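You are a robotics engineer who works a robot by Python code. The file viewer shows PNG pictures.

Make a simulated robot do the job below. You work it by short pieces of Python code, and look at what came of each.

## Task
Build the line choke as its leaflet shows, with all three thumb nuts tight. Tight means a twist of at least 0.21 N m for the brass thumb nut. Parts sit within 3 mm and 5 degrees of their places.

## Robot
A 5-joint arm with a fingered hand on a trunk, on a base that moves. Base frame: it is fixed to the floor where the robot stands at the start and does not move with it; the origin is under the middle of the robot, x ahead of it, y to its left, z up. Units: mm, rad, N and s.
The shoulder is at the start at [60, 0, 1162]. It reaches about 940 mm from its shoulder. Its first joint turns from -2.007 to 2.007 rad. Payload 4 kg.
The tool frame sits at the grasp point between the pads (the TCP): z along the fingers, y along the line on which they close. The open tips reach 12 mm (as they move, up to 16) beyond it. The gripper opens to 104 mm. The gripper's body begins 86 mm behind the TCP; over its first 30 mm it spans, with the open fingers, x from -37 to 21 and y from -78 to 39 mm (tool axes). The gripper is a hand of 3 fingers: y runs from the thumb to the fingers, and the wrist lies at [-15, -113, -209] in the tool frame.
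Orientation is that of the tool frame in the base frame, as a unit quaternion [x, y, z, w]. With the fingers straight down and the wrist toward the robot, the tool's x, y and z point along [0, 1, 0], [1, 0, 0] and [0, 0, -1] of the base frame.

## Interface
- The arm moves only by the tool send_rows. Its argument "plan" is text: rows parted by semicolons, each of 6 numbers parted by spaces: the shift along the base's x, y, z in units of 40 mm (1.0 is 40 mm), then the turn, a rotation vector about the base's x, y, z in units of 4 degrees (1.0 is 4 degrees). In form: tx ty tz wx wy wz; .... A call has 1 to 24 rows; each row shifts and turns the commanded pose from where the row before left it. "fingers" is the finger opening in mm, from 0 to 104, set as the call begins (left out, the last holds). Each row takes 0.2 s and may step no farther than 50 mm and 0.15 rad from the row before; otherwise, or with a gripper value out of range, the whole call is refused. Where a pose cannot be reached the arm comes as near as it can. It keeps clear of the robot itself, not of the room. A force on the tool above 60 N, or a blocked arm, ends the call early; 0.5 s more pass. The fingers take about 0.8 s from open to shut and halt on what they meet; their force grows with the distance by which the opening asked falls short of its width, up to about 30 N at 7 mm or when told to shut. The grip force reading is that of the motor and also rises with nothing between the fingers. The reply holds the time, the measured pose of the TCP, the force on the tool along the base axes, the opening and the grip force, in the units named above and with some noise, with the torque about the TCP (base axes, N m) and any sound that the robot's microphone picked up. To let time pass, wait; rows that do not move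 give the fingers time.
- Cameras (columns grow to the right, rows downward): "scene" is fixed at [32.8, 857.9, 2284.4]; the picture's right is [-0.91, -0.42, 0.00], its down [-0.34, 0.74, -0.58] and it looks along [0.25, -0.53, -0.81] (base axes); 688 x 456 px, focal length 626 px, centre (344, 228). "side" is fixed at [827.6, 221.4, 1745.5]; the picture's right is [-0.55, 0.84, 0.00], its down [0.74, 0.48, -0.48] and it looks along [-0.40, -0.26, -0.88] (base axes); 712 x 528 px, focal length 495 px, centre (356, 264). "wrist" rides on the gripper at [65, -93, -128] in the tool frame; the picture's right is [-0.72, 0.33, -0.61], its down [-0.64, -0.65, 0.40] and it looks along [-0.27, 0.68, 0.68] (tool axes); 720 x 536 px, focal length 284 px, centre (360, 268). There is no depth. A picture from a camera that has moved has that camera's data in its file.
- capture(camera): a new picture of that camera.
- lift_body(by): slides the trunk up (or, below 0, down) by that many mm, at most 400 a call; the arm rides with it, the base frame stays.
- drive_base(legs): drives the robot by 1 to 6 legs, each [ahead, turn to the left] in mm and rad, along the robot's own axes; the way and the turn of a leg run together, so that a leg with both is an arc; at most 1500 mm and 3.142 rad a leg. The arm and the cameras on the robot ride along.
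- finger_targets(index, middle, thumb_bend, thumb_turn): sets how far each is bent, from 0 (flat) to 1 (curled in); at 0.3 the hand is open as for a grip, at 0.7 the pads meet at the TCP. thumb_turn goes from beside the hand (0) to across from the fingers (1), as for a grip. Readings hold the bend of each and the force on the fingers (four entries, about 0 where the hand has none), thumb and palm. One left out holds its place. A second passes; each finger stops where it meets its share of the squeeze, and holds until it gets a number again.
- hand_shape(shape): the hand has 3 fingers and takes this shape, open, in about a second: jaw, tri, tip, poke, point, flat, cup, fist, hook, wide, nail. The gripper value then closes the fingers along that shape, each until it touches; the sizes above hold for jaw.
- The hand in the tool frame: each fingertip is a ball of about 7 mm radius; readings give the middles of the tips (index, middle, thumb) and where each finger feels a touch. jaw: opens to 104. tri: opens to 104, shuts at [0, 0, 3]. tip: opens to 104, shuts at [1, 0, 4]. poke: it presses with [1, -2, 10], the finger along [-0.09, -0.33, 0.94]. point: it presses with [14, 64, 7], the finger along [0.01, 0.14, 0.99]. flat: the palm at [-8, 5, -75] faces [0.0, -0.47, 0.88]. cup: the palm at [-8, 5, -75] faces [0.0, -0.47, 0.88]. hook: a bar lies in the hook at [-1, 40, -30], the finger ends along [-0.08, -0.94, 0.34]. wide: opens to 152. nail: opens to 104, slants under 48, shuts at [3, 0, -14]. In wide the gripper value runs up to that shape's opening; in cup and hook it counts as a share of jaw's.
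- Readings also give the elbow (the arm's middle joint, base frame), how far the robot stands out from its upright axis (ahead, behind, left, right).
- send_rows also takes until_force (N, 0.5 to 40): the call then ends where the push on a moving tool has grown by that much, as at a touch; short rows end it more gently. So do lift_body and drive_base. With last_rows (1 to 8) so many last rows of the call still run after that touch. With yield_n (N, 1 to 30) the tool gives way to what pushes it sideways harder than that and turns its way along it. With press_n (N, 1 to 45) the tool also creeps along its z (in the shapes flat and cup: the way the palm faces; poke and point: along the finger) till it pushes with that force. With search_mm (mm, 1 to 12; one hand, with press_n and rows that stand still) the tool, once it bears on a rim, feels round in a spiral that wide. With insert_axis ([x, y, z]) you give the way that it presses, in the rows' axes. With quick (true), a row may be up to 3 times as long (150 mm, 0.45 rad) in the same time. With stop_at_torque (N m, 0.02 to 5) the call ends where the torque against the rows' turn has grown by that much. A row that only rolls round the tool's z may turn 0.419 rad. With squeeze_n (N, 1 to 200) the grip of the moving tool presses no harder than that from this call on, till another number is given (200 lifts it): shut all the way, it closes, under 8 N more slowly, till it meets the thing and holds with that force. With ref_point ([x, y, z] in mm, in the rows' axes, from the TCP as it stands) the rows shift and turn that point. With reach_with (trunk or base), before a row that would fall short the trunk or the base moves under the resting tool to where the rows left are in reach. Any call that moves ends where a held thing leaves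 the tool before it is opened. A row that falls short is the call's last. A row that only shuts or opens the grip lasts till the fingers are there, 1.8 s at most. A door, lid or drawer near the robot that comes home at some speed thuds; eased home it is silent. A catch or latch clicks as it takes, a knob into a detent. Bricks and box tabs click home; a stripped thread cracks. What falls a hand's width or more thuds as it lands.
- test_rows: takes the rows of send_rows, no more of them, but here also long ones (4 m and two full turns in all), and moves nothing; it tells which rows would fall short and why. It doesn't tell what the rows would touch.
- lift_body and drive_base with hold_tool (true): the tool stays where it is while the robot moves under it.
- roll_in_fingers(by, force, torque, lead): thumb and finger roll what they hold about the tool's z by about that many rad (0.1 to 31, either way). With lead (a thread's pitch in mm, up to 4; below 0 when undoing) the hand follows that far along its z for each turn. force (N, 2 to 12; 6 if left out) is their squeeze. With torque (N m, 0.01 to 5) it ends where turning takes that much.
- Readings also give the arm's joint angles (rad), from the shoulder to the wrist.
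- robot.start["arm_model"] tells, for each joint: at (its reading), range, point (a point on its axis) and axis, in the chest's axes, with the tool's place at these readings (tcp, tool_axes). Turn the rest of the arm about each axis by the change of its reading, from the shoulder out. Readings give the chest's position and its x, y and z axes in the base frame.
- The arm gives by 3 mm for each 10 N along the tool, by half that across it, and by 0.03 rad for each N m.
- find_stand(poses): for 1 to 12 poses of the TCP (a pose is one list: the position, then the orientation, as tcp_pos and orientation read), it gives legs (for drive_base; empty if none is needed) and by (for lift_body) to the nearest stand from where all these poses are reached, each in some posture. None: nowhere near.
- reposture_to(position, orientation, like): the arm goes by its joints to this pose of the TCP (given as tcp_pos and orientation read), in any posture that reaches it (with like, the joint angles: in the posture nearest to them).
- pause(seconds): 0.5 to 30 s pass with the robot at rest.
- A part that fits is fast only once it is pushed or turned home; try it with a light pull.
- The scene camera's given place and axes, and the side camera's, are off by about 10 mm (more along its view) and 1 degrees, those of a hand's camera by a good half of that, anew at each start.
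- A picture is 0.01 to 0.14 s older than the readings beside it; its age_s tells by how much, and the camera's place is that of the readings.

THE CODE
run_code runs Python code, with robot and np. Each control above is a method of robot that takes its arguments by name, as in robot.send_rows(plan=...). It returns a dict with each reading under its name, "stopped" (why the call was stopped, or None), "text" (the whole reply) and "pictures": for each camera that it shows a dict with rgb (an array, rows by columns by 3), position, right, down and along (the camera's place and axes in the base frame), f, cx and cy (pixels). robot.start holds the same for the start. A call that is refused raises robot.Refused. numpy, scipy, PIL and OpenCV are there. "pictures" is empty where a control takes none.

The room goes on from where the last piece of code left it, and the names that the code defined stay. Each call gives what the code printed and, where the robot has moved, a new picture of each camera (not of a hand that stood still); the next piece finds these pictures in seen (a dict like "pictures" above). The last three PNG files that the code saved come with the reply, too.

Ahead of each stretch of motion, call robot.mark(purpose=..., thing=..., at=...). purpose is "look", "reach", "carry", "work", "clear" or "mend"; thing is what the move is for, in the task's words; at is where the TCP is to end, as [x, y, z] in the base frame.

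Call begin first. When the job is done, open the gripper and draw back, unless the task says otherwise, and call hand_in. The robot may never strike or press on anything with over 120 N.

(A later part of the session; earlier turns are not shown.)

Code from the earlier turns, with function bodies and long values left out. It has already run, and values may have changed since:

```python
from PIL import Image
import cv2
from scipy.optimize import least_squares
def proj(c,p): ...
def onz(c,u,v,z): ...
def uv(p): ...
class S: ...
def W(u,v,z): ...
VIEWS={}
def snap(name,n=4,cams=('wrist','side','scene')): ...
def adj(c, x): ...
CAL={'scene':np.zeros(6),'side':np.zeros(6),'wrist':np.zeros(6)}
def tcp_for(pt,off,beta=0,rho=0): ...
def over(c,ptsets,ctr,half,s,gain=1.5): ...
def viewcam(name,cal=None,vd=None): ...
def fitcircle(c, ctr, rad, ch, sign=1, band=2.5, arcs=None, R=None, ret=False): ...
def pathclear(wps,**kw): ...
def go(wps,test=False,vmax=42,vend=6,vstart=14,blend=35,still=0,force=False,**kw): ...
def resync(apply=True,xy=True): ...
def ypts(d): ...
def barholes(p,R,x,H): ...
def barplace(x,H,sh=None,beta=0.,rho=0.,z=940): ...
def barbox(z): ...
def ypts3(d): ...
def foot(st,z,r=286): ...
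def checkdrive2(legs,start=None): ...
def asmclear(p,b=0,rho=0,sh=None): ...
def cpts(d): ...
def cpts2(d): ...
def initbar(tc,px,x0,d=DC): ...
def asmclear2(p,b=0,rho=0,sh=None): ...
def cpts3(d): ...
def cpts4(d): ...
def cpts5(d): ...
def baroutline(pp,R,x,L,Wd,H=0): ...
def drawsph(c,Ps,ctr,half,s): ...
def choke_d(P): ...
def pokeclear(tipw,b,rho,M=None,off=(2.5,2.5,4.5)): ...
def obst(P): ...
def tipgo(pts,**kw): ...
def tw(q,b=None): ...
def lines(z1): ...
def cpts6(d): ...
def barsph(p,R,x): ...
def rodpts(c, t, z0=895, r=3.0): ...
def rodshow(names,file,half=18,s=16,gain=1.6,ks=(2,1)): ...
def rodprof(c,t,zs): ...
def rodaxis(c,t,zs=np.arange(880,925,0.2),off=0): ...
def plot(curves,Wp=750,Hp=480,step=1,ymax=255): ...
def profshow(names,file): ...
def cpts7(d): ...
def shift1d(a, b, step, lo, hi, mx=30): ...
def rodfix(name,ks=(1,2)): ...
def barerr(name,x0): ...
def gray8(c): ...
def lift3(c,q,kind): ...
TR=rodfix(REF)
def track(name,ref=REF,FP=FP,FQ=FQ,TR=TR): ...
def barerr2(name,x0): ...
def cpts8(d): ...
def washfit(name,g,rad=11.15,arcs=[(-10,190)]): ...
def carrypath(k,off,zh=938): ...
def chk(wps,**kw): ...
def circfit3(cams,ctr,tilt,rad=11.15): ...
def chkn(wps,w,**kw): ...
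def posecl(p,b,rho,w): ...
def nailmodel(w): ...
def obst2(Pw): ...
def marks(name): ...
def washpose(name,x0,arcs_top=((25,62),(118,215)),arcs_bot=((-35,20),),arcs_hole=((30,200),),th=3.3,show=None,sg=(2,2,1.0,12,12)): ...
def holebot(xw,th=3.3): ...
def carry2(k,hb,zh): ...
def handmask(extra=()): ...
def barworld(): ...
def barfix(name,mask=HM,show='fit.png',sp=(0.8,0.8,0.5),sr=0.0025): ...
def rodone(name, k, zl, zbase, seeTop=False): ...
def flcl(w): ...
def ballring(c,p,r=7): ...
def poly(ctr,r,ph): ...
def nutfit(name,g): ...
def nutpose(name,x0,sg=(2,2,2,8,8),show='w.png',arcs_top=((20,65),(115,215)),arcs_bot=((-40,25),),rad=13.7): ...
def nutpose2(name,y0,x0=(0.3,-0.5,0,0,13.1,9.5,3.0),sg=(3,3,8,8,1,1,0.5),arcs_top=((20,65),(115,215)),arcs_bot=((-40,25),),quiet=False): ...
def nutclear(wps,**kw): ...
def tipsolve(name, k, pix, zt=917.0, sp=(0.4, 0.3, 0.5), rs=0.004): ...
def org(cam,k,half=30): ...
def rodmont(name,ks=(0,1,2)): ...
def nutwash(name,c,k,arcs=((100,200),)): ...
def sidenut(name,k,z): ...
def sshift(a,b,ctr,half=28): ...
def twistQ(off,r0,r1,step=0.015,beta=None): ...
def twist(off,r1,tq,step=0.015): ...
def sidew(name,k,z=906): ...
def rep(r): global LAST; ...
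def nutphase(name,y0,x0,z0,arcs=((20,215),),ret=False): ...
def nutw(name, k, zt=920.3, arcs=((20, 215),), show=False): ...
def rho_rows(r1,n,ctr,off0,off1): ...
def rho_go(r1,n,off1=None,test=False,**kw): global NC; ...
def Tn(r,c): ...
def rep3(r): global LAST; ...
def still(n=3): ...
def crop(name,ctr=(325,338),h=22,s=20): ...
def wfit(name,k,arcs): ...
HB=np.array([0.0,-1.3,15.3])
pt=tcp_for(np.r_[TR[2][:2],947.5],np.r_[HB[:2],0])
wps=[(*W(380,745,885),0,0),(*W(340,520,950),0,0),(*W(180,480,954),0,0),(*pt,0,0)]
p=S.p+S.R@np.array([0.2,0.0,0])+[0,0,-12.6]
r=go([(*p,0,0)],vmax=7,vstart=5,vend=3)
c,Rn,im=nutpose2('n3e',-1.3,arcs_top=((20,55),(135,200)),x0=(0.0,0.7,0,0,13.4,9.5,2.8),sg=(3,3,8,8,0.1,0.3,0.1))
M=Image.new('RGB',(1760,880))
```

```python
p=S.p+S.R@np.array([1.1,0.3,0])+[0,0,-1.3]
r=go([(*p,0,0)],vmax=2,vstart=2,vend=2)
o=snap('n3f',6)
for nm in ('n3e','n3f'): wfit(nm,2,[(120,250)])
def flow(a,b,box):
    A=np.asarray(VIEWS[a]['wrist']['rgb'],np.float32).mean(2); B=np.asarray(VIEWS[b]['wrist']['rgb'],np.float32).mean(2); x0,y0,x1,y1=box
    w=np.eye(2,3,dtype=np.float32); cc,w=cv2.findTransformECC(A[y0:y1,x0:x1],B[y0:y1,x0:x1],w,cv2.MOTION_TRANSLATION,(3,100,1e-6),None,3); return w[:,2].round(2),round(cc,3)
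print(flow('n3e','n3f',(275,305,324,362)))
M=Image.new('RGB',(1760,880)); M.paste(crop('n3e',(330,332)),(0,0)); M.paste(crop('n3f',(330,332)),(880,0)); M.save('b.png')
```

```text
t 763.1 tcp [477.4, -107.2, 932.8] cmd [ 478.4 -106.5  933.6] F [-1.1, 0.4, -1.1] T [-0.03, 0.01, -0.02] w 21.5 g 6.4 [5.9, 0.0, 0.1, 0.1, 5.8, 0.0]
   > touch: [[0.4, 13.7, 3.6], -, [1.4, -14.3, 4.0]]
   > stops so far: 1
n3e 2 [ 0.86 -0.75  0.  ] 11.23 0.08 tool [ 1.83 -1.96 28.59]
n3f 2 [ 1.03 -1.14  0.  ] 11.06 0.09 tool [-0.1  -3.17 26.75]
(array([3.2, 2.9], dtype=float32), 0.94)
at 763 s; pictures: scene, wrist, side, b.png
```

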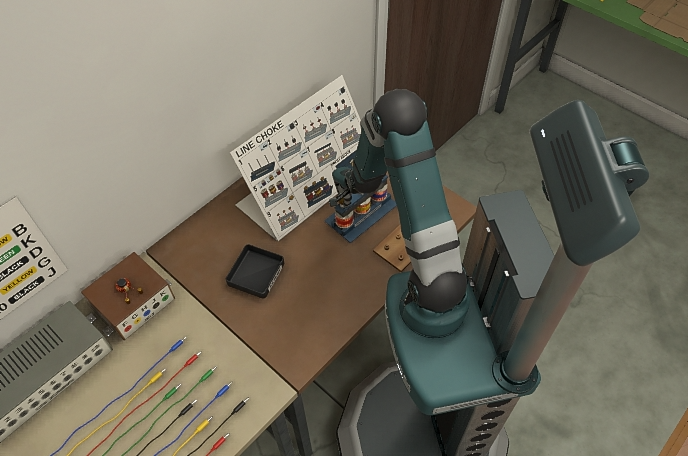

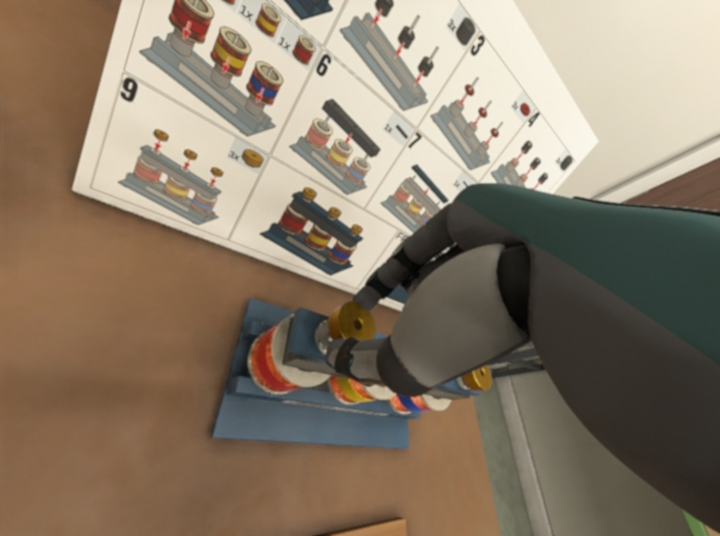

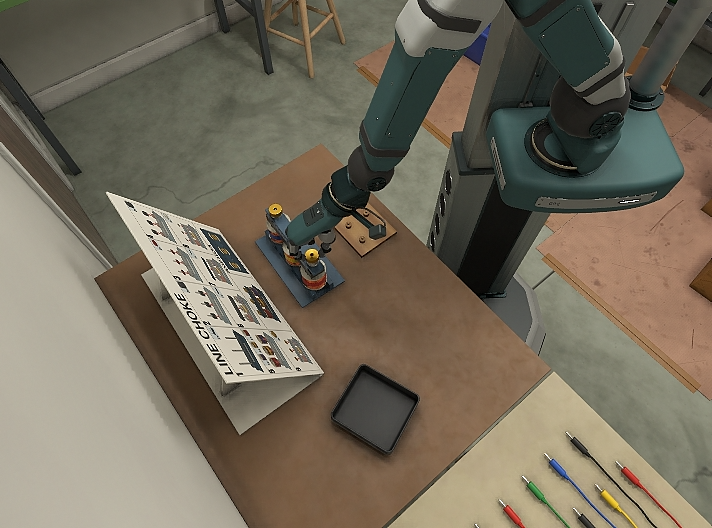

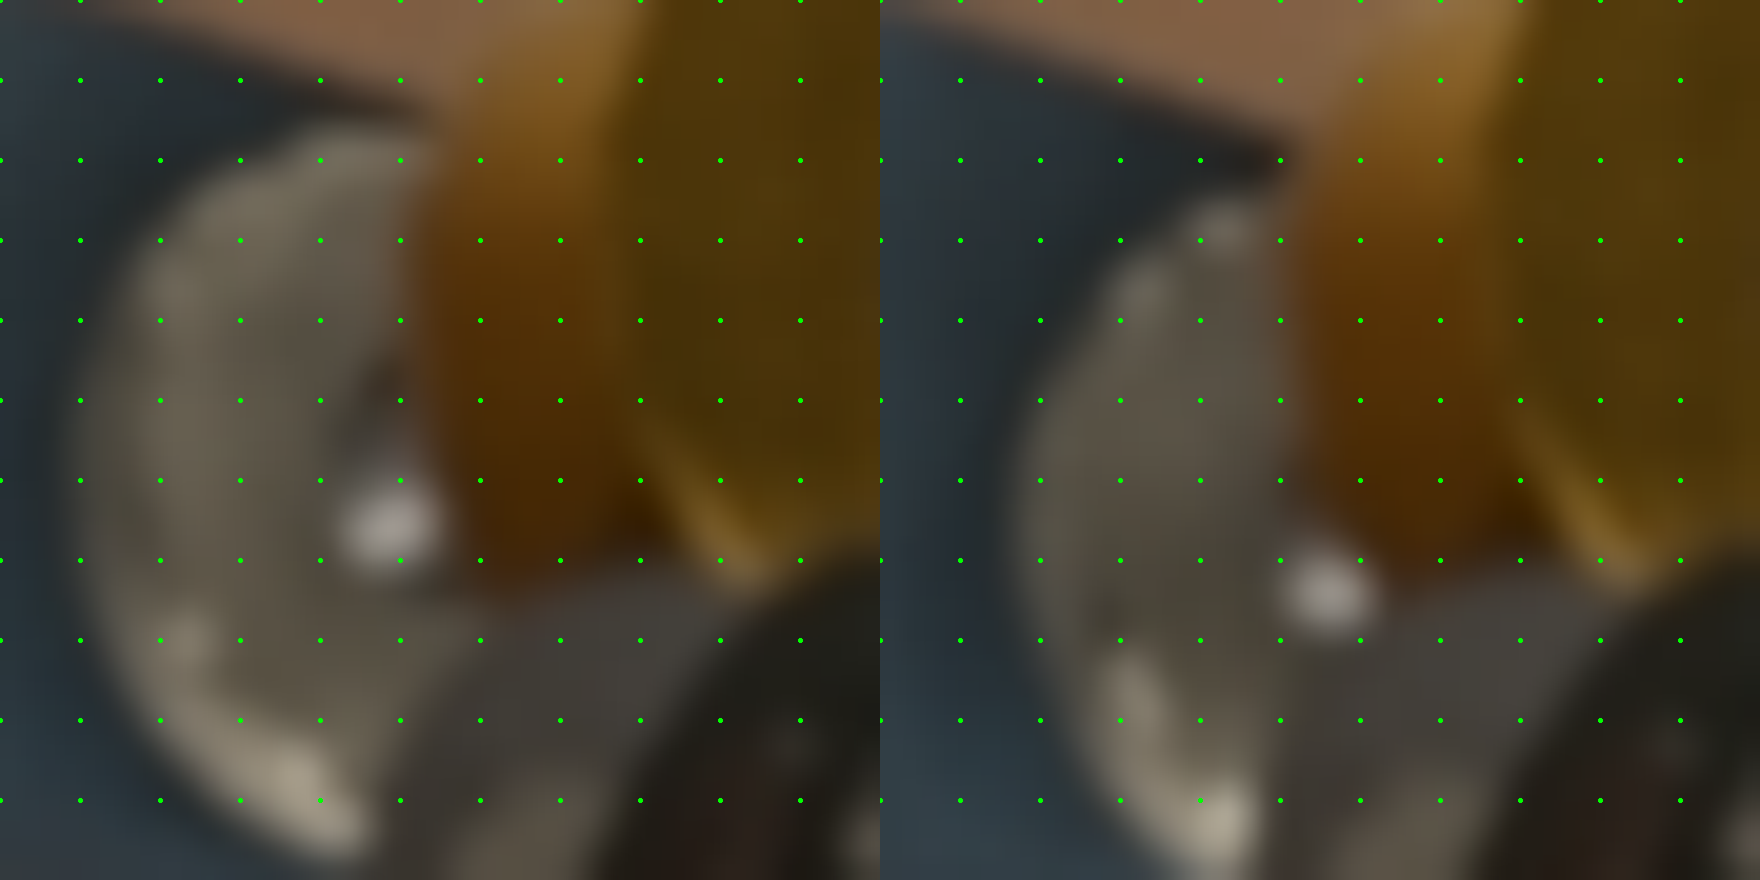

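```python
p=S.p+S.R@np.array([-0.1,-0.5,0])+[0,0,-3.2]
r=go([(*p,0,0)],vmax=2,vstart=2,vend=2); print(r['fingertips'])
if r['ft_force'][2]<2.0:
    p=S.p+[0,0,-4.6]; r=go([(*p,0,0)],vmax=2,vstart=2,vend=2); print(r['fingertips'])
o=snap('n3g',6); c,Rn,im=nutpose2('n3g',-1.3,arcs_top=((20,55),(135,200)),x0=(0.0,0.5,0,0,13.4,9.5,2.8),sg=(3,3,4,4,0.1,0.3,0.2)); im.save('w.png')
wfit('n3g',2,[(150,250)])
```

```text
t 764.0 tcp [479.2, -106.0, 929.7] cmd [ 477.9 -106.2  930.4] F [-0.1, 0.0, -0.7] T [0.0, 0.02, 0.03] w 20.3 g 7.2 [5.7, 0.0, 0.0, 0.1, 5.6, 0.0]
   > touch: [[-0.5, 13.3, 4.3], -, [1.0, -14.8, 3.1]]
   > stops so far: 1
[[0.2, 16.9, 3.7], [-8.2, -2.3, -57.7], [0.3, -19.1, 3.0]]
t 764.9 tcp [478.4, -105.9, 926.9] cmd [ 477.9 -106.2  925.8] F [0.8, -2.8, 0.2] T [-0.05, -0.02, -0.01] w 18.6 g 6.9 [6.7, 0.1, 0.0, 0.1, 5.2, 0.1]
   > touch: [[-0.5, 12.7, 4.4], -, [0.0, -14.5, 2.7]]
   > stops so far: 1
[[0.2, 16.9, 3.7], [-8.2, -2.3, -57.7], [0.3, -19.1, 3.0]]
n3g nut x,z,tiltx,tilty,rad,h,rh [-1.06  0.91  3.27  0.84 13.65 10.18  2.85] sd [0.07 0.08 0.93 0.58 0.09 0.31 0.05] med 0.19
n3g 2 [ 2.32 -1.45  0.  ] 11.03 0.11 tool [ 0.14 -3.49 20.25]
at 765 s; pictures: scene, wrist, side, w.png
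```

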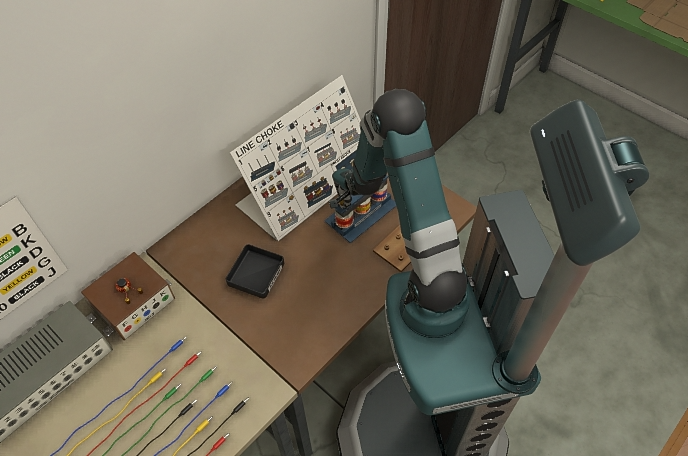

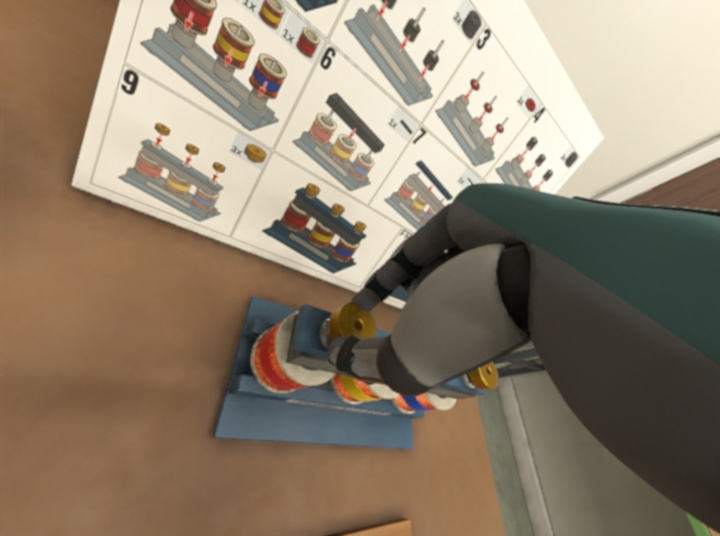

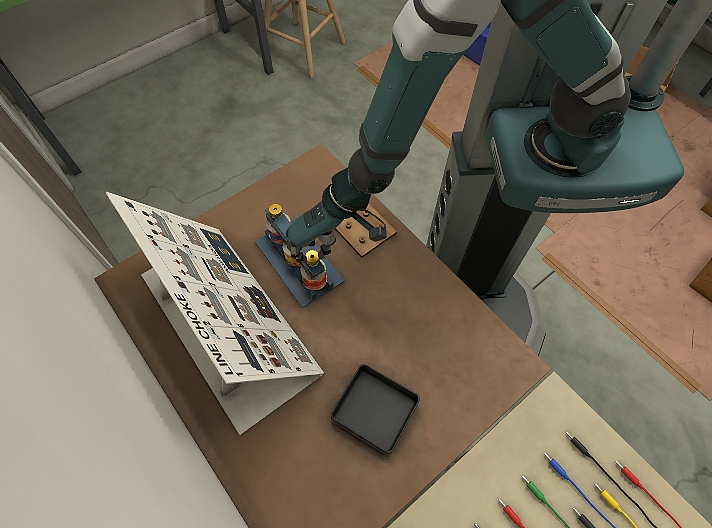

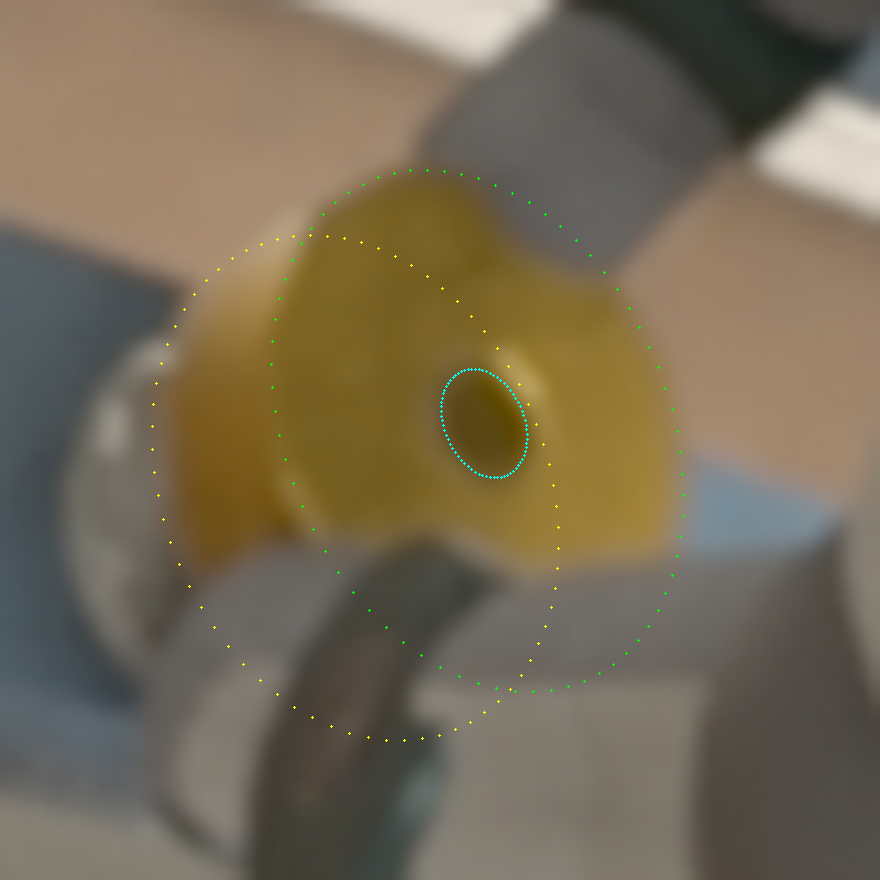

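```python
robot.mark(purpose='work',thing='brass thumb nut',at=[float(v) for v in np.r_[S.p[:2],919]])
p=S.p+S.R@np.array([-0.2,-1.0,0])+[0,0,-2.8]
r=go([(*p,0,0)],vmax=2,vstart=2,vend=2,fingers=31)
r=robot.roll_in_fingers(by=20.4,force=7,torque=0.06,lead=1.0); print(r['text']); LAST=r
resync()
o=snap('n3h',6); c,Rn,im=nutpose2('n3h',-0.5,arcs_top=((20,55),(135,200)),x0=(0.0,-0.5,0,0,13.4,9.5,2.8),sg=(3,3,0.5,0.5,0.1,0.3,0.2)); im.save('w.png')
wfit('n3h',2,[(150,250)])
```

```text
t 765.8 tcp [478.9, -104.9, 925.0] cmd [ 477.1 -105.7  923. ] F [0.0, 0.0, -0.5] T [0.0, 0.01, 0.0] w 33.8 g 0.0 [0.0, 0.0, 0.0, 0.0, 0.0, 0.0]
   > stops so far: 1
time_s: 821.5
tcp_pos: [477.9, -105.2, 920.2]
orientation: [0.916, 0.4, 0.002, 0.008]
ft_force: [-1.0, 0.0, -0.5]
mean force: [0.1, -0.29, -0.07]
ft_torque: [-0.02, 0.0, 0.01]
width: 33.5
gripper_force: 0.2
shape: tip
bend: [0.58, 0.95, 0.57, 1.0]
finger forces: [0.0, 0.0, 0.0, 0.0, 0.0, 0.0]
fingertips: [[-0.1, 23.2, 4.1], [-8.9, -3.2, -51.3], [0.0, -24.3, 2.7]]
joint angles: [1.382, 0.599, 0.0, 2.274, 0.0, -0.389, -0.005]
elbow: [287.6, 54.0, 1461.8]
trunk travel left (down, up): [-714.0, 276.0]
robot x, y, heading: [77.2, 170.2, 0.626]
stands out: [286.0, 286.0, 326.0, 505.0]
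chest position: [77.3, 168.6, 1202.2]
chest axes: [[0.8075, 0.5898, 0.0], [-0.5898, 0.8075, 0.0001], [0.0, -0.0001, 1.0]]
stops so far: 1
fingers rolled: 19.949
strokes: 27
stopped: the twist at the wrist rose to the torque asked for
cmd offset [ 0.92 -0.37 -3.06]
n3h nut x,z,tiltx,tilty,rad,h,rh [-1.01 -1.25  0.12  0.19 13.35 11.01  2.8 ] sd [0.06 0.09 0.45 0.35 0.05 0.19 0.06] med 0.23
n3h 2 [ 1.78 -0.49  0.  ] 11.12 0.03 tool [ 0.01 -2.11 14.6 ]
at 821 s; pictures: scene, wrist, side, w.png
```

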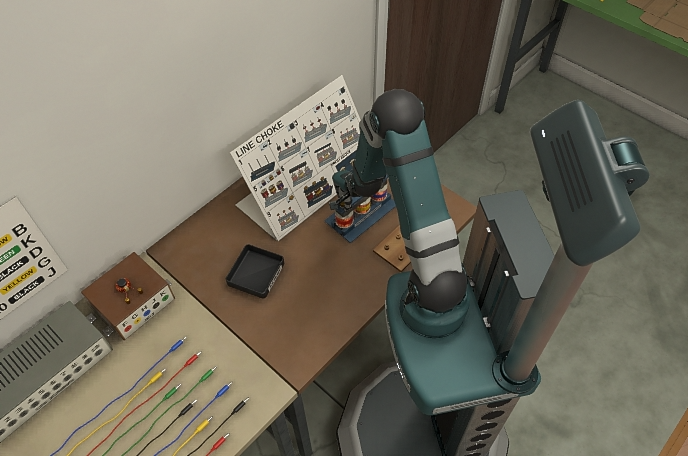

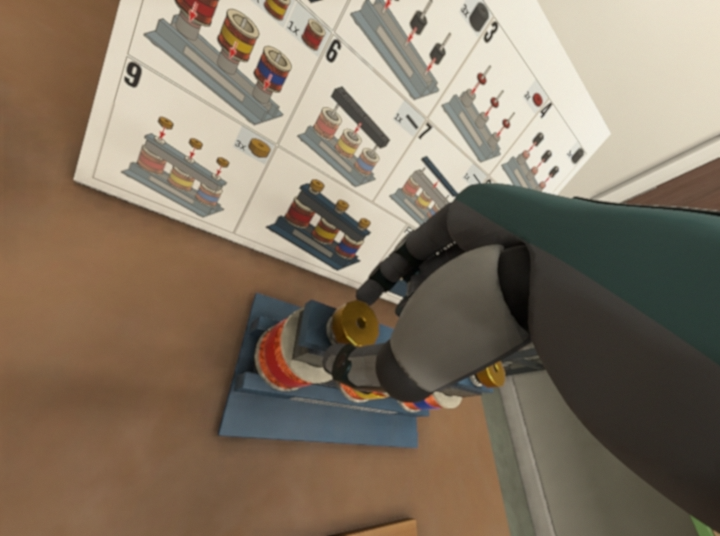

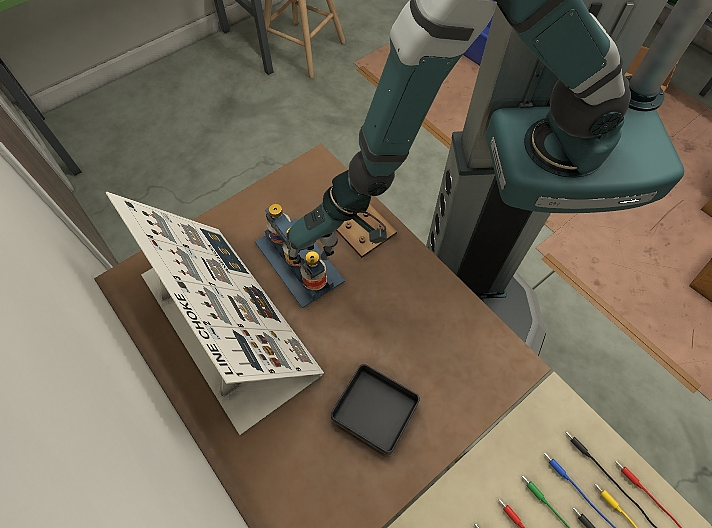

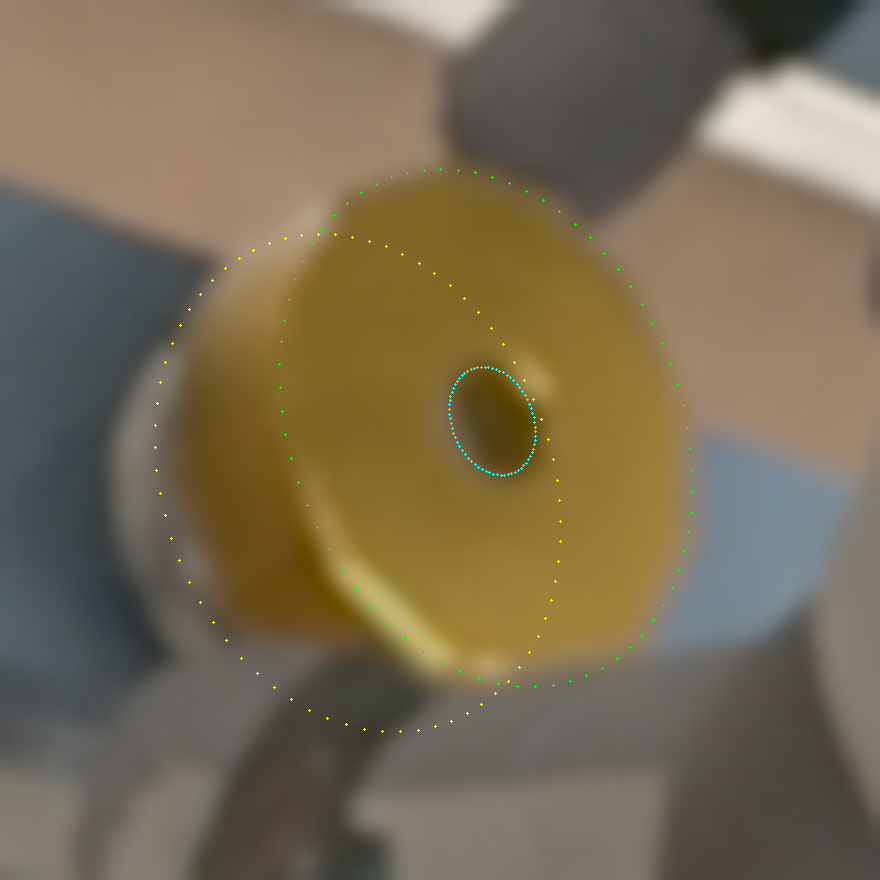

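```python
mid,im0=nutw('n3h',2,zt=920.5)
robot.mark(purpose='reach',thing='brass thumb nut',at=[float(v) for v in np.r_[TR[2][:2],919]])
NC=np.array([-0.5,-1.3,4.2]); ctr3=S.p+S.R@NC; ctr3[2]=915.6
r=go([(*(S.p+[0,0,24]),0,0)],vmax=14,vstart=8,vend=8,fingers=40)
r=robot.hand_shape(shape='jaw')
NC=np.array([-3.0,0.8,3.0]); pt=tcp_for(ctr3,NC,0,-0.45)
wps=[(pt[0],pt[1],pt[2]+17,0,-0.42),(*pt,0,-0.45)]; pathclear(wps,blend=6)
r=go(wps,vmax=10,vstart=8,vend=4,blend=6,fingers=44,squeeze_n=200); rep3(r)
o=snap('n3i',5); mid,im=nutw('n3i',2,zt=920.4); im.save('w.png')
```

```text
n3h uv [ 45.9 487.1 920.5] rim middle in tool [-1.8  0.8  4.9] angle mod 30: 7.5 cost 24 max 74
t 822.6 tcp [477.9, -105.3, 943.7] cmd [ 478.  -106.   943.9] F [-0.1, 0.1, 0.7] T [0.02, 0.03, 0.01] w 41.0 g 0.0 [0.0, 0.1, 0.1, 0.0, 0.1, 0.0]
   > stops so far: 1
min ((106.8, 'fing-leaf'), [52.0, 485.0, 918.0], 363) D 360 363
t 826.4 tcp [476.8, -102.2, 919.0] cmd [ 477.3 -101.8  917.7] F [0.3, -0.8, -0.2] T [-0.02, 0.0, 0.04] w 43.5 g 0.0 [0.0, 0.1, 0.0, 0.0, 0.1, 0.1]
   > stops so far: 1
t 826.4 F [-0.6  0.6  0.3] T [-0.02 -0.02 -0.04] about nut 0.038 rho -0.459 tips [[5.4, 29.0, 4.3], [-11.3, 29.3, 4.1], [0.6, -30.2, 3.6]] ff [0.0, 0.1, 0.0, 0.0, 0.1, 0.1] g 0.0 w 43.5 touch None STOP None 
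n3i uv [ 45.9 488.2 920.4] rim middle in tool [-4.1  3.5  3.8] angle mod 30: 6.5 cost 90 max 130
at 826 s; pictures: scene, wrist, side, w.png
```

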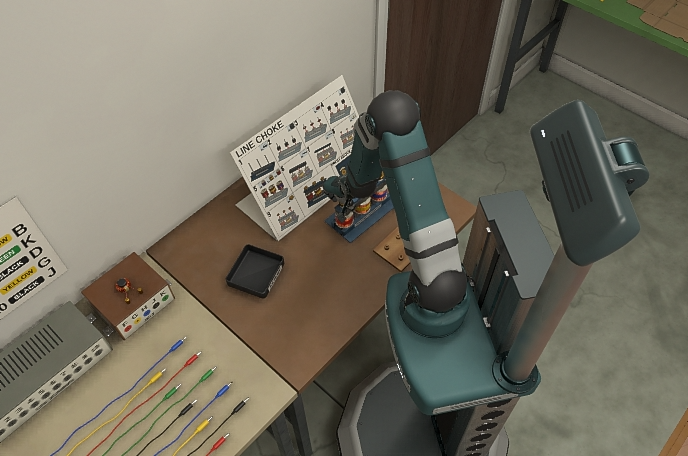

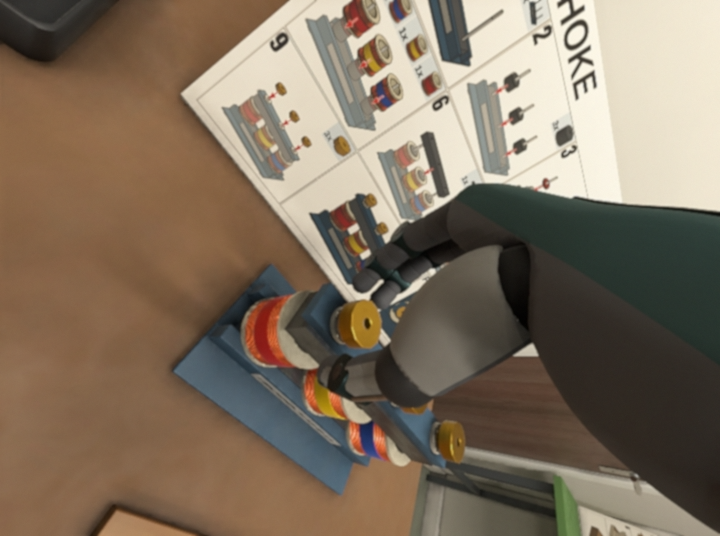

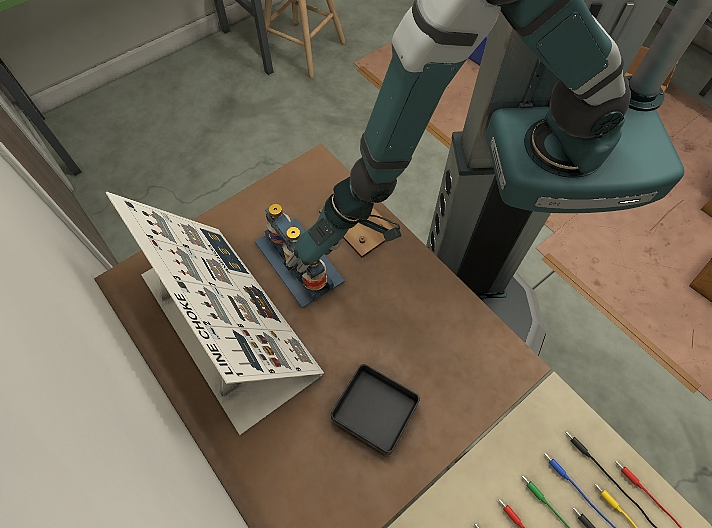

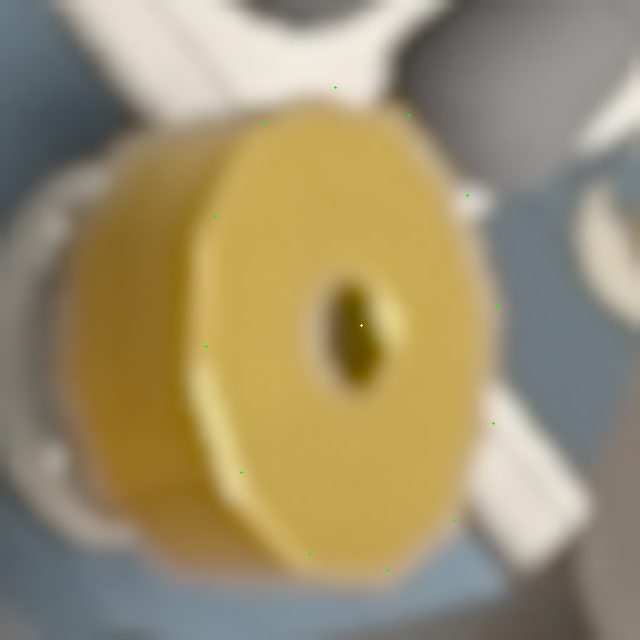

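```python
def sidehole(name,k,z=920.4):
    sd=adj(VIEWS[name]['side'],CAL['side']); c1,r1,e1=fitcircle(sd,np.r_[TR[k][:2],z],3.0,(0.5,0.5,0),sign=-1,band=2.5)
    e=np.asarray(sd['position'])-c1; return uv(c1),r1,uv(e/e[2])
H={}
for k,nms in ((0,('n3b','n3c','n3d','n3h','n3i')),(1,('n3b','n3c','n3i','n2f')),(2,('n3h',))):
    A=[sidehole(n,k) for n in nms]; H[k]=np.mean([a[0] for a in A],0); print(k,[a[0][:2].round(2).tolist() for a in A],A[0][2].round(2))
print('second difference',(H[2]-2*H[1]+H[0]).round(2),'spacing',np.linalg.norm(H[1]-H[0]).round(2),np.linalg.norm(H[2]-H[1]).round(2))
print(sidew('n3b',2),sidew('n1w',2),sidew('n1w',1))
sd=adj(VIEWS['n3h']['side'],CAL['side']); over(sd,[np.array([np.r_[TR[k][:2],920.4] for k in range(3)])],np.r_[TR[1][:2],910],44,10,1.2).save('a.png')
```

```text
0 [[-92.75, 478.27], [-92.75, 478.27], [-92.75, 478.26], [-92.74, 478.26], [-92.74, 478.26]] [0.67 0.29 1.  ]
1 [[-23.45, 482.33], [-23.45, 482.33], [-23.94, 482.11], [-23.55, 482.59]] [0.59 0.29 1.  ]
2 [[46.9, 487.27]] [0.51 0.28 1.  ]
second difference [1.35 0.85 0.  ] spacing 69.27 70.67
(array([ 47.12, 486.92, 906.  ]), np.float64(11.043802597211789)) (array([ 47.09, 486.78, 906.  ]), np.float64(11.15963354025823)) (array([-22.58, 483.06, 906.  ]), np.float64(10.982758227778533))
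at 826 s; pictures: a.png
```

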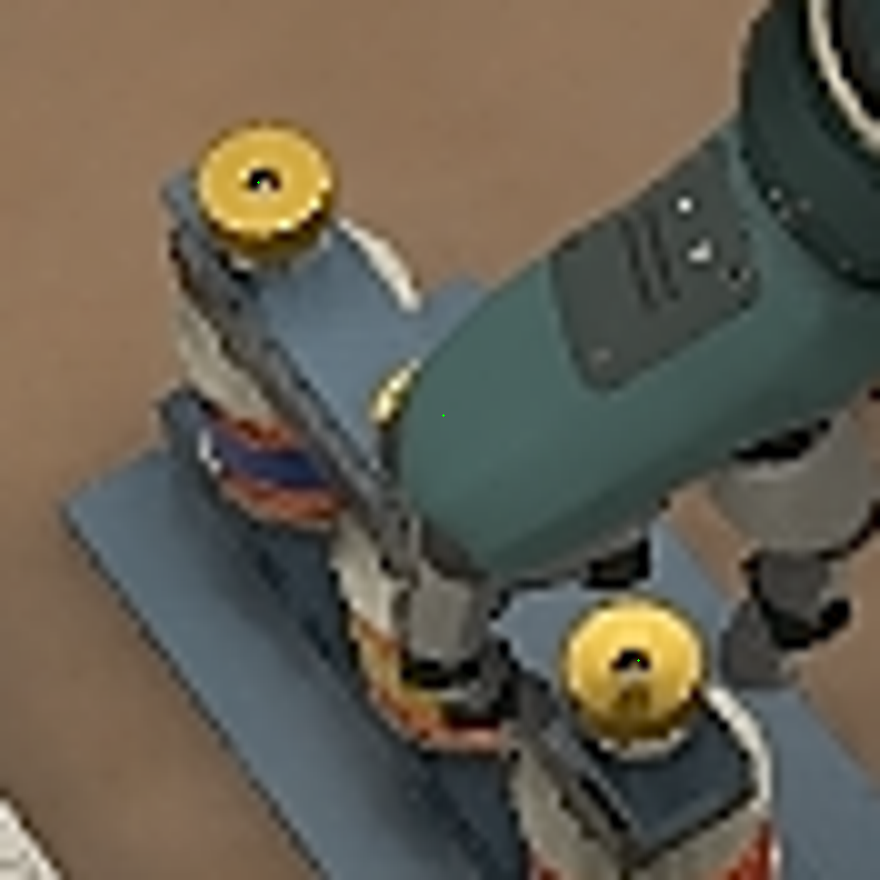

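```python
def tighten(nc,pull,name,k,rA=0.15,rB=0.45):
    global NC
    NC=np.array(nc,float); tgt=np.array([-3.3,pull,3.1]); out=[]
    assert rho_go(rB,7,tgt,test=True) is None
    robot.mark(purpose='work',thing='brass thumb nut',at=[float(v) for v in S.p])
    r=robot.send_rows(plan='0 0 0 0 0 0',fingers=0); rep3(r)
    def ctr(r):
        t=r.get('touch') or []
        if len(t)==3 and all(x is not None for x in t):
            P=np.array(t)[:,:2]; c=least_squares(lambda c:np.linalg.norm(P-c,axis=1)-13.7,[-3,1.]).x; return np.r_[c,3.]
        return np.array([-3.,1.5,3])
    print('   centre',ctr(r).round(1))
    if np.linalg.norm(r['ft_force'])<9:
        for rh,n in ((rA,5),(rB,3)):
            r=rho_go(rh,n,tgt,stop_at_torque=0.36); rep3(r); c=ctr(r); out.append(Tn(r,c)); print('   centre',c.round(1),'TORQUE %.3f'%out[-1])
            if r['stopped'] or np.linalg.norm(r['ft_force'])>10.5 or abs(r['fingertips'][2][0]-c[0])>10: break
    r=robot.send_rows(plan='0 0 0 0 0 0',fingers=44); rep3(r); resync()
    o=snap(name,5); mid,im=nutw(name,k,zt=921.0); im.save('w.png'); print('choke',sshift('n3b',name,(268,248),12),sshift('n3b',name,(305,297),8)); return out
T3=tighten([-3.4,2.0,3.4],4.0,'n3j',2)
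```

```text
t 828.1 F [11.3  2.9 -3.1] T [ 0.03 -0.    0.06] about nut -0.094 rho -0.457 tips [[8.5, 8.6, 0.8], [-11.9, 18.2, 3.8], [5.8, -7.1, 0.4]] ff [14.9, 13.6, 0.0, 0.0, 20.5, 0.0] g 29.4 w 17.6 touch [[5.8, 6.6, 1.0], [-10.9, 15.4, 3.5], [2.9, -6.8, 2.7]] STOP None 
   centre [-7.2  2.3  3. ]
t 830.6 F [ 0.4  0.4 -0.3] T [-0.04  0.   -0.01] about nut 0.018 rho -0.454 tips [[6.4, 31.0, 4.4], [-10.6, 30.4, 4.5], [-0.5, -31.4, 3.4]] ff [0.0, 0.1, 0.0, 0.0, 0.0, 0.1] g 0.1 w 45.1 touch None STOP None 
cmd offset [-0.07 -0.01  0.5 ]
n3j uv [ 45.4 487.8 921. ] rim middle in tool [-6.6  3.   2.3] angle mod 30: 26.5 cost 90 max 115
choke (array([-0.08, -0.19], dtype=float32), 0.98) (array([ 0.44, -0.42], dtype=float32), 0.909)
at 831 s; pictures: scene, wrist, side, w.png
```

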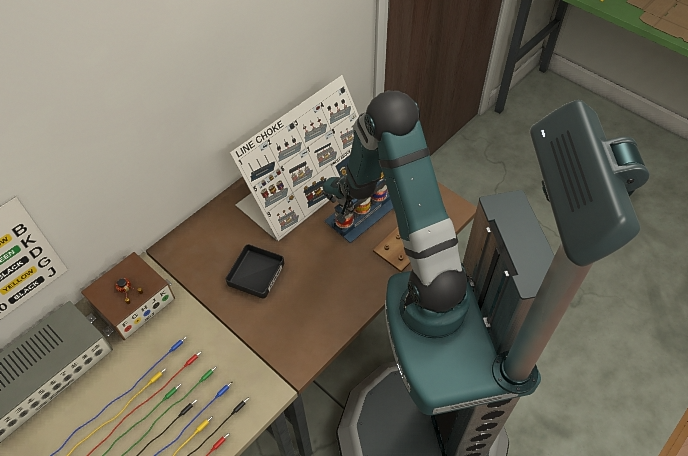

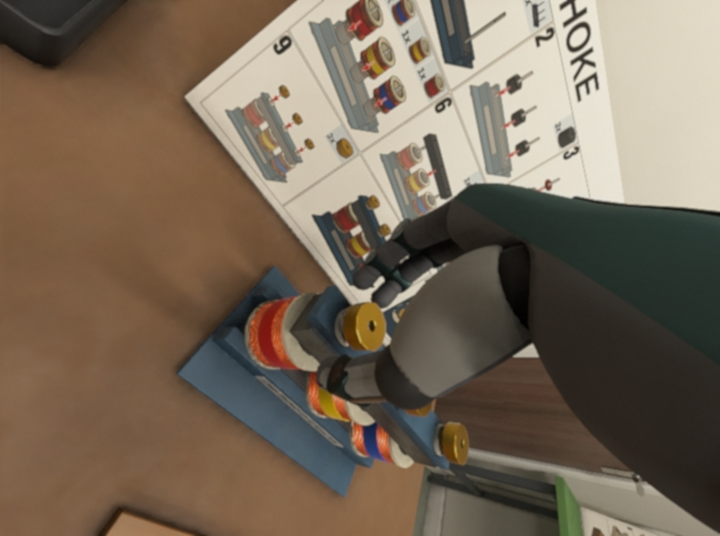

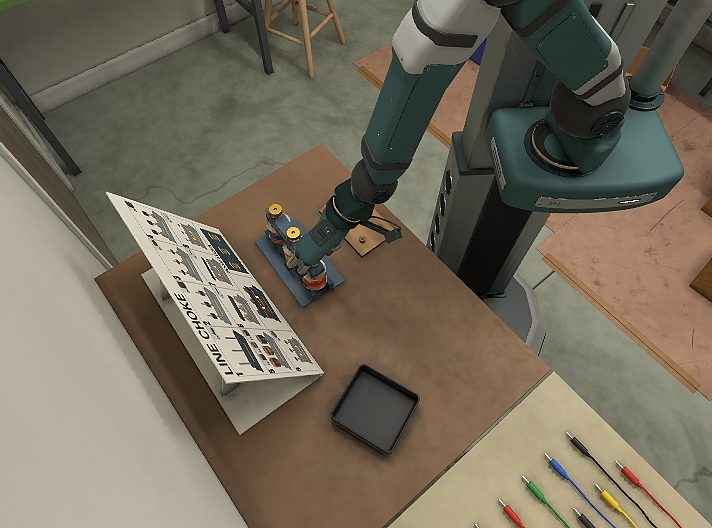

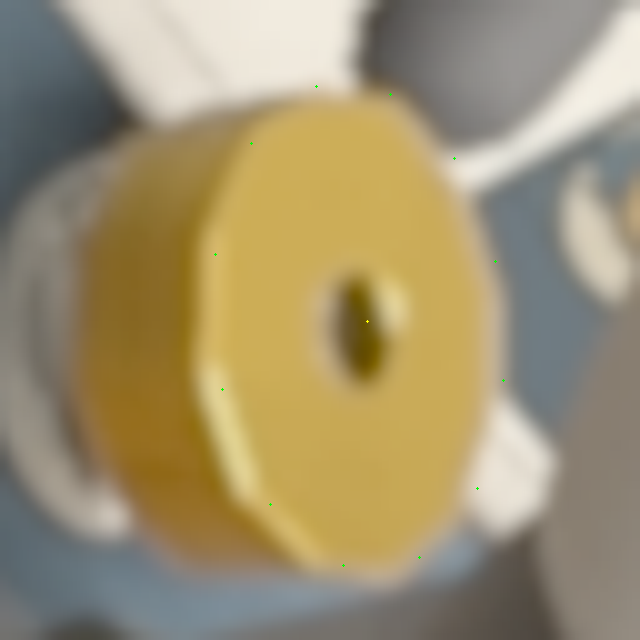

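```python
NC=np.array([-5.4,2.2,3.0])
r=rho_go(-0.45,2,[-2.0,1.0,3.1],fingers=38); rep3(r)
o=snap('n3k',5); mid,im=nutw('n3k',2,zt=921.0); 
def holepos(name,k,zt):
    cam,pp,Rr=viewcam(name); I=np.asarray(cam['rgb'],np.float32); c=np.r_[TR[k][:2],zt]
    g=cv2.GaussianBlur(I[...,0]+I[...,1],(0,0),2.0); q=proj(cam,c).astype(int); P=g[q[1]-9:q[1]+9,q[0]-9:q[0]+9]; j=np.unravel_index(P.argmin(),P.shape); c=onz(cam,q[0]-9+j[1]+.5,q[1]-9+j[0]+.5,zt)
    c,rr,e=fitcircle(cam,c,2.9,(0.5,0.5,0),sign=-1,band=1.5); m=Rr.T@(c-[0,0,4.8]-pp); print(name,'hole',uv(c).round(1),round(rr,2),'rim middle',m.round(1),'px',proj(cam,c).round(1)); return m
for nm,k,z in (('n1t',0,920.3),('n1u',0,920.3),('n3i',2,921),('n3j',2,921),('n3k',2,921)): holepos(nm,k,z)
M=Image.new('RGB',(1760,880)); M.paste(crop('n1t',(360,324),40,11),(0,0)); M.paste(crop('n3k',(360,324),40,11),(880,0)); M.save('b.png')
```

```text
t 831.4 F [ 0.7 -0.2  0.2] T [ 0.01 -0.04 -0.02] about nut 0.020 rho -0.456 tips [[5.6, 25.8, 3.7], [-10.7, 24.6, 4.0], [-0.2, -25.2, 3.6]] ff [0.1, 0.0, 0.1, 0.1, 0.0, 0.0] g 0.0 w 36.8 touch None STOP None 
n3k uv [ 45.7 487.7 921. ] rim middle in tool [-0.9  1.6  2.6] angle mod 30: 4.9 cost 127 max 143
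n1t hole [-93.7 480.3 920.3] 2.85 rim middle [-1.5  0.6  3.1] px [364.1 323.3]
n1u hole [-93.3 480.8 920.3] 3.05 rim middle [-3.1  0.3  2.8] px [363.2 323. ]
n3i hole [ 46.8 486.7 921. ] 2.69 rim middle [-3.5  2.   3.1] px [367.4 323.7]
n3j hole [ 45.7 486.9 921. ] 2.64 rim middle [-6.4  2.1  2.3] px [372.  326.2]
n3k hole [ 45.7 486.7 921. ] 2.74 rim middle [-1.   0.6  2.7] px [363.9 322.9]
at 831 s; pictures: scene, wrist, side, b.png
```

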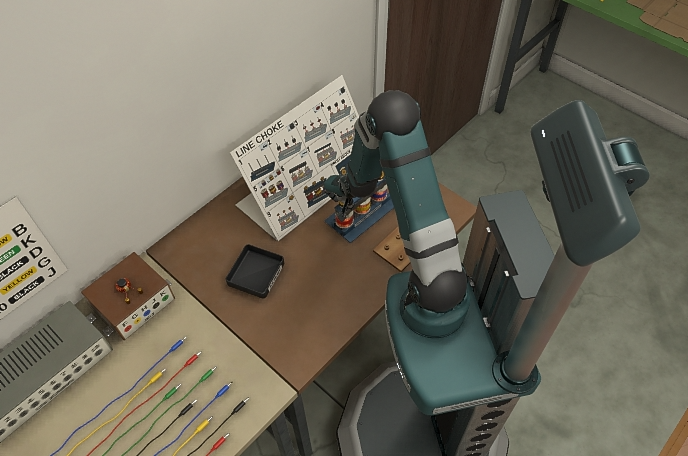

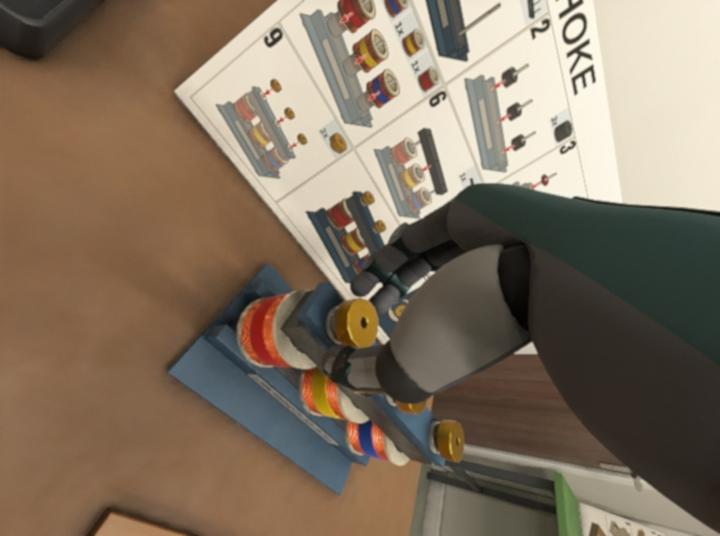

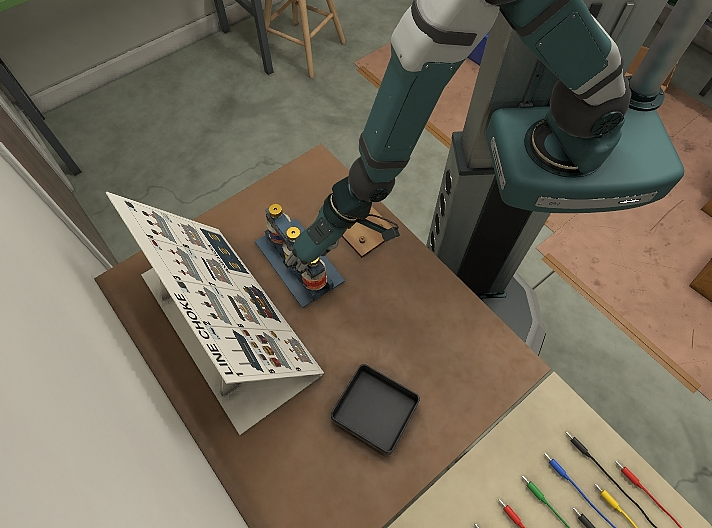

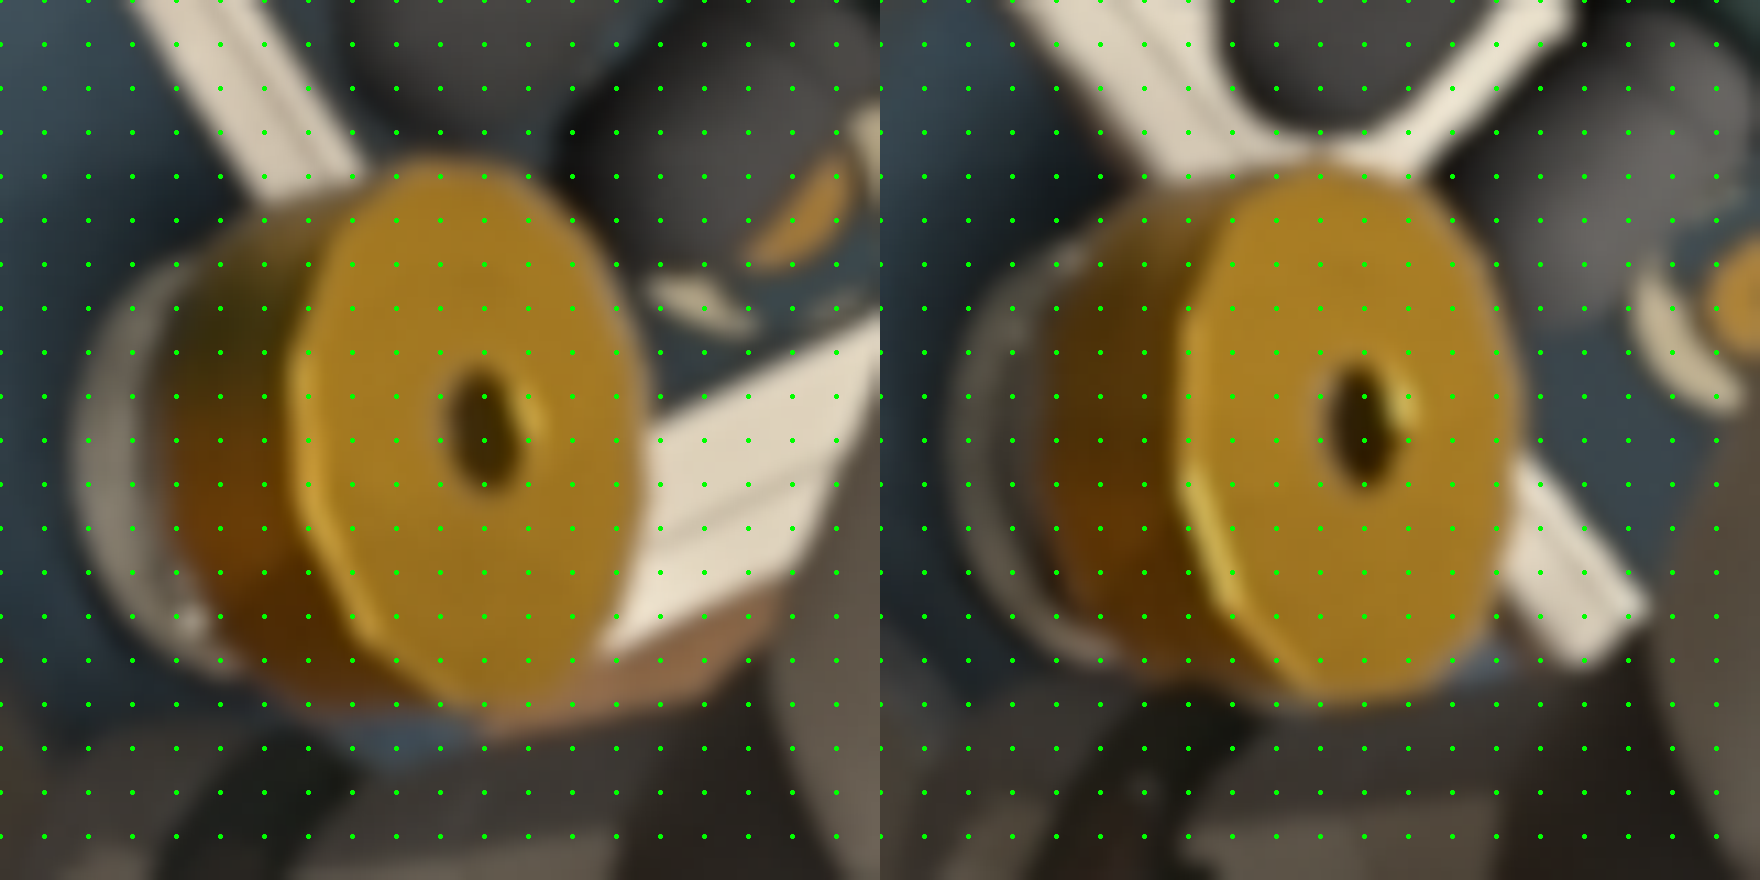

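```python
def ctr_t(r):
    t=r.get('touch') or []
    if len(t)==3 and all(x is not None for x in t):
        P=np.array(t)[:,:2]; c=least_squares(lambda c:np.linalg.norm(P-c,axis=1)-13.7,[-3,1.]).x; return np.r_[c,3.]
    return np.array([-3.,1.5,3])
def tighten(tgt,name,k,steps=((0.15,9),(0.45,3)),zt=921.0):
    out=[]; tgt=np.array(tgt,float); assert rho_go(steps[-1][0],7,tgt,test=True) is None
    robot.mark(purpose='work',thing='brass thumb nut',at=[float(v) for v in S.p])
    for i,(rh,n) in enumerate(steps):
        r=rho_go(rh,n,tgt,stop_at_torque=0.36,**(dict(fingers=0) if i==0 else {})); rep3(r); c=ctr_t(r); out.append(Tn(r,c)); print('   centre',c.round(1),'TORQUE %.3f'%out[-1])
        if r['stopped'] or np.linalg.norm(r['ft_force'])>10.5 or abs(r['fingertips'][2][0]-c[0])>10: break
    r=robot.send_rows(plan='0 0 0 0 0 0',fingers=40); rep3(r); resync()
    o=snap(name,5); mid,im=nutw(name,k,zt=zt); holepos(name,k,zt); im.save('w.png'); print('choke',sshift('n3b',name,(268,248),12),sshift('n3b',name,(305,297),8)); return out
NC=np.array([-2.0,0.7,2.9])
T3=tighten([-2.0,3.4,3.0],'n3l',2)
```

```text
t 833.6 F [3.4 1.4 1.6] T [-0.06 -0.06 -0.16] about nut 0.136 rho 0.145 tips [[9.0, 16.0, 4.4], [-12.6, 18.3, 3.9], [-2.7, -16.4, 2.2]] ff [18.8, 11.9, 0.0, 0.1, 24.9, 0.0] g 29.8 w 18.7 touch [[7.4, 13.2, 2.7], [-10.3, 13.3, 4.4], [-1.9, -11.3, 2.5]] STOP None 
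   centre [-1.5  2.6  3. ] TORQUE 0.139
t 834.6 F [ 2.6  1.3 -0.2] T [-0.02 -0.12 -0.21] about nut 0.190 rho 0.442 tips [[9.0, 16.0, 4.4], [-10.6, 15.8, 3.0], [-1.5, -16.3, 2.0]] ff [18.6, 13.0, 0.0, 0.0, 25.0, 0.0] g 30.2 w 19.0 touch [[6.5, 12.5, 3.0], [-9.2, 13.6, 2.8], [-0.8, -11.5, 2.0]] STOP None 
   centre [-2.2  2.   3. ] TORQUE 0.194
t 835.9 F [ 0.1  0.4 -0.5] T [-0.01  0.    0.02] about nut -0.021 rho 0.442 tips [[5.2, 26.9, 3.7], [-10.0, 27.9, 3.2], [-0.3, -28.2, 3.3]] ff [0.0, 0.1, 0.0, 0.0, 0.0, 0.1] g 0.1 w 40.9 touch None STOP None 
cmd offset [ 0.12 -0.09 -0.19]
n3l uv [ 45.9 486.6 921. ] rim middle in tool [-0.8  2.9  3.8] angle mod 30: 12.6 cost 85 max 150
n3l hole [ 46.3 486.6 921. ] 3.06 rim middle [-0.5  2.6  3.9] px [359.9 317.6]
choke (array([-0.05, -0.19], dtype=float32), 0.978) (array([-0.84, -0.01], dtype=float32), 0.917)
at 836 s; pictures: scene, wrist, side, w.png
```

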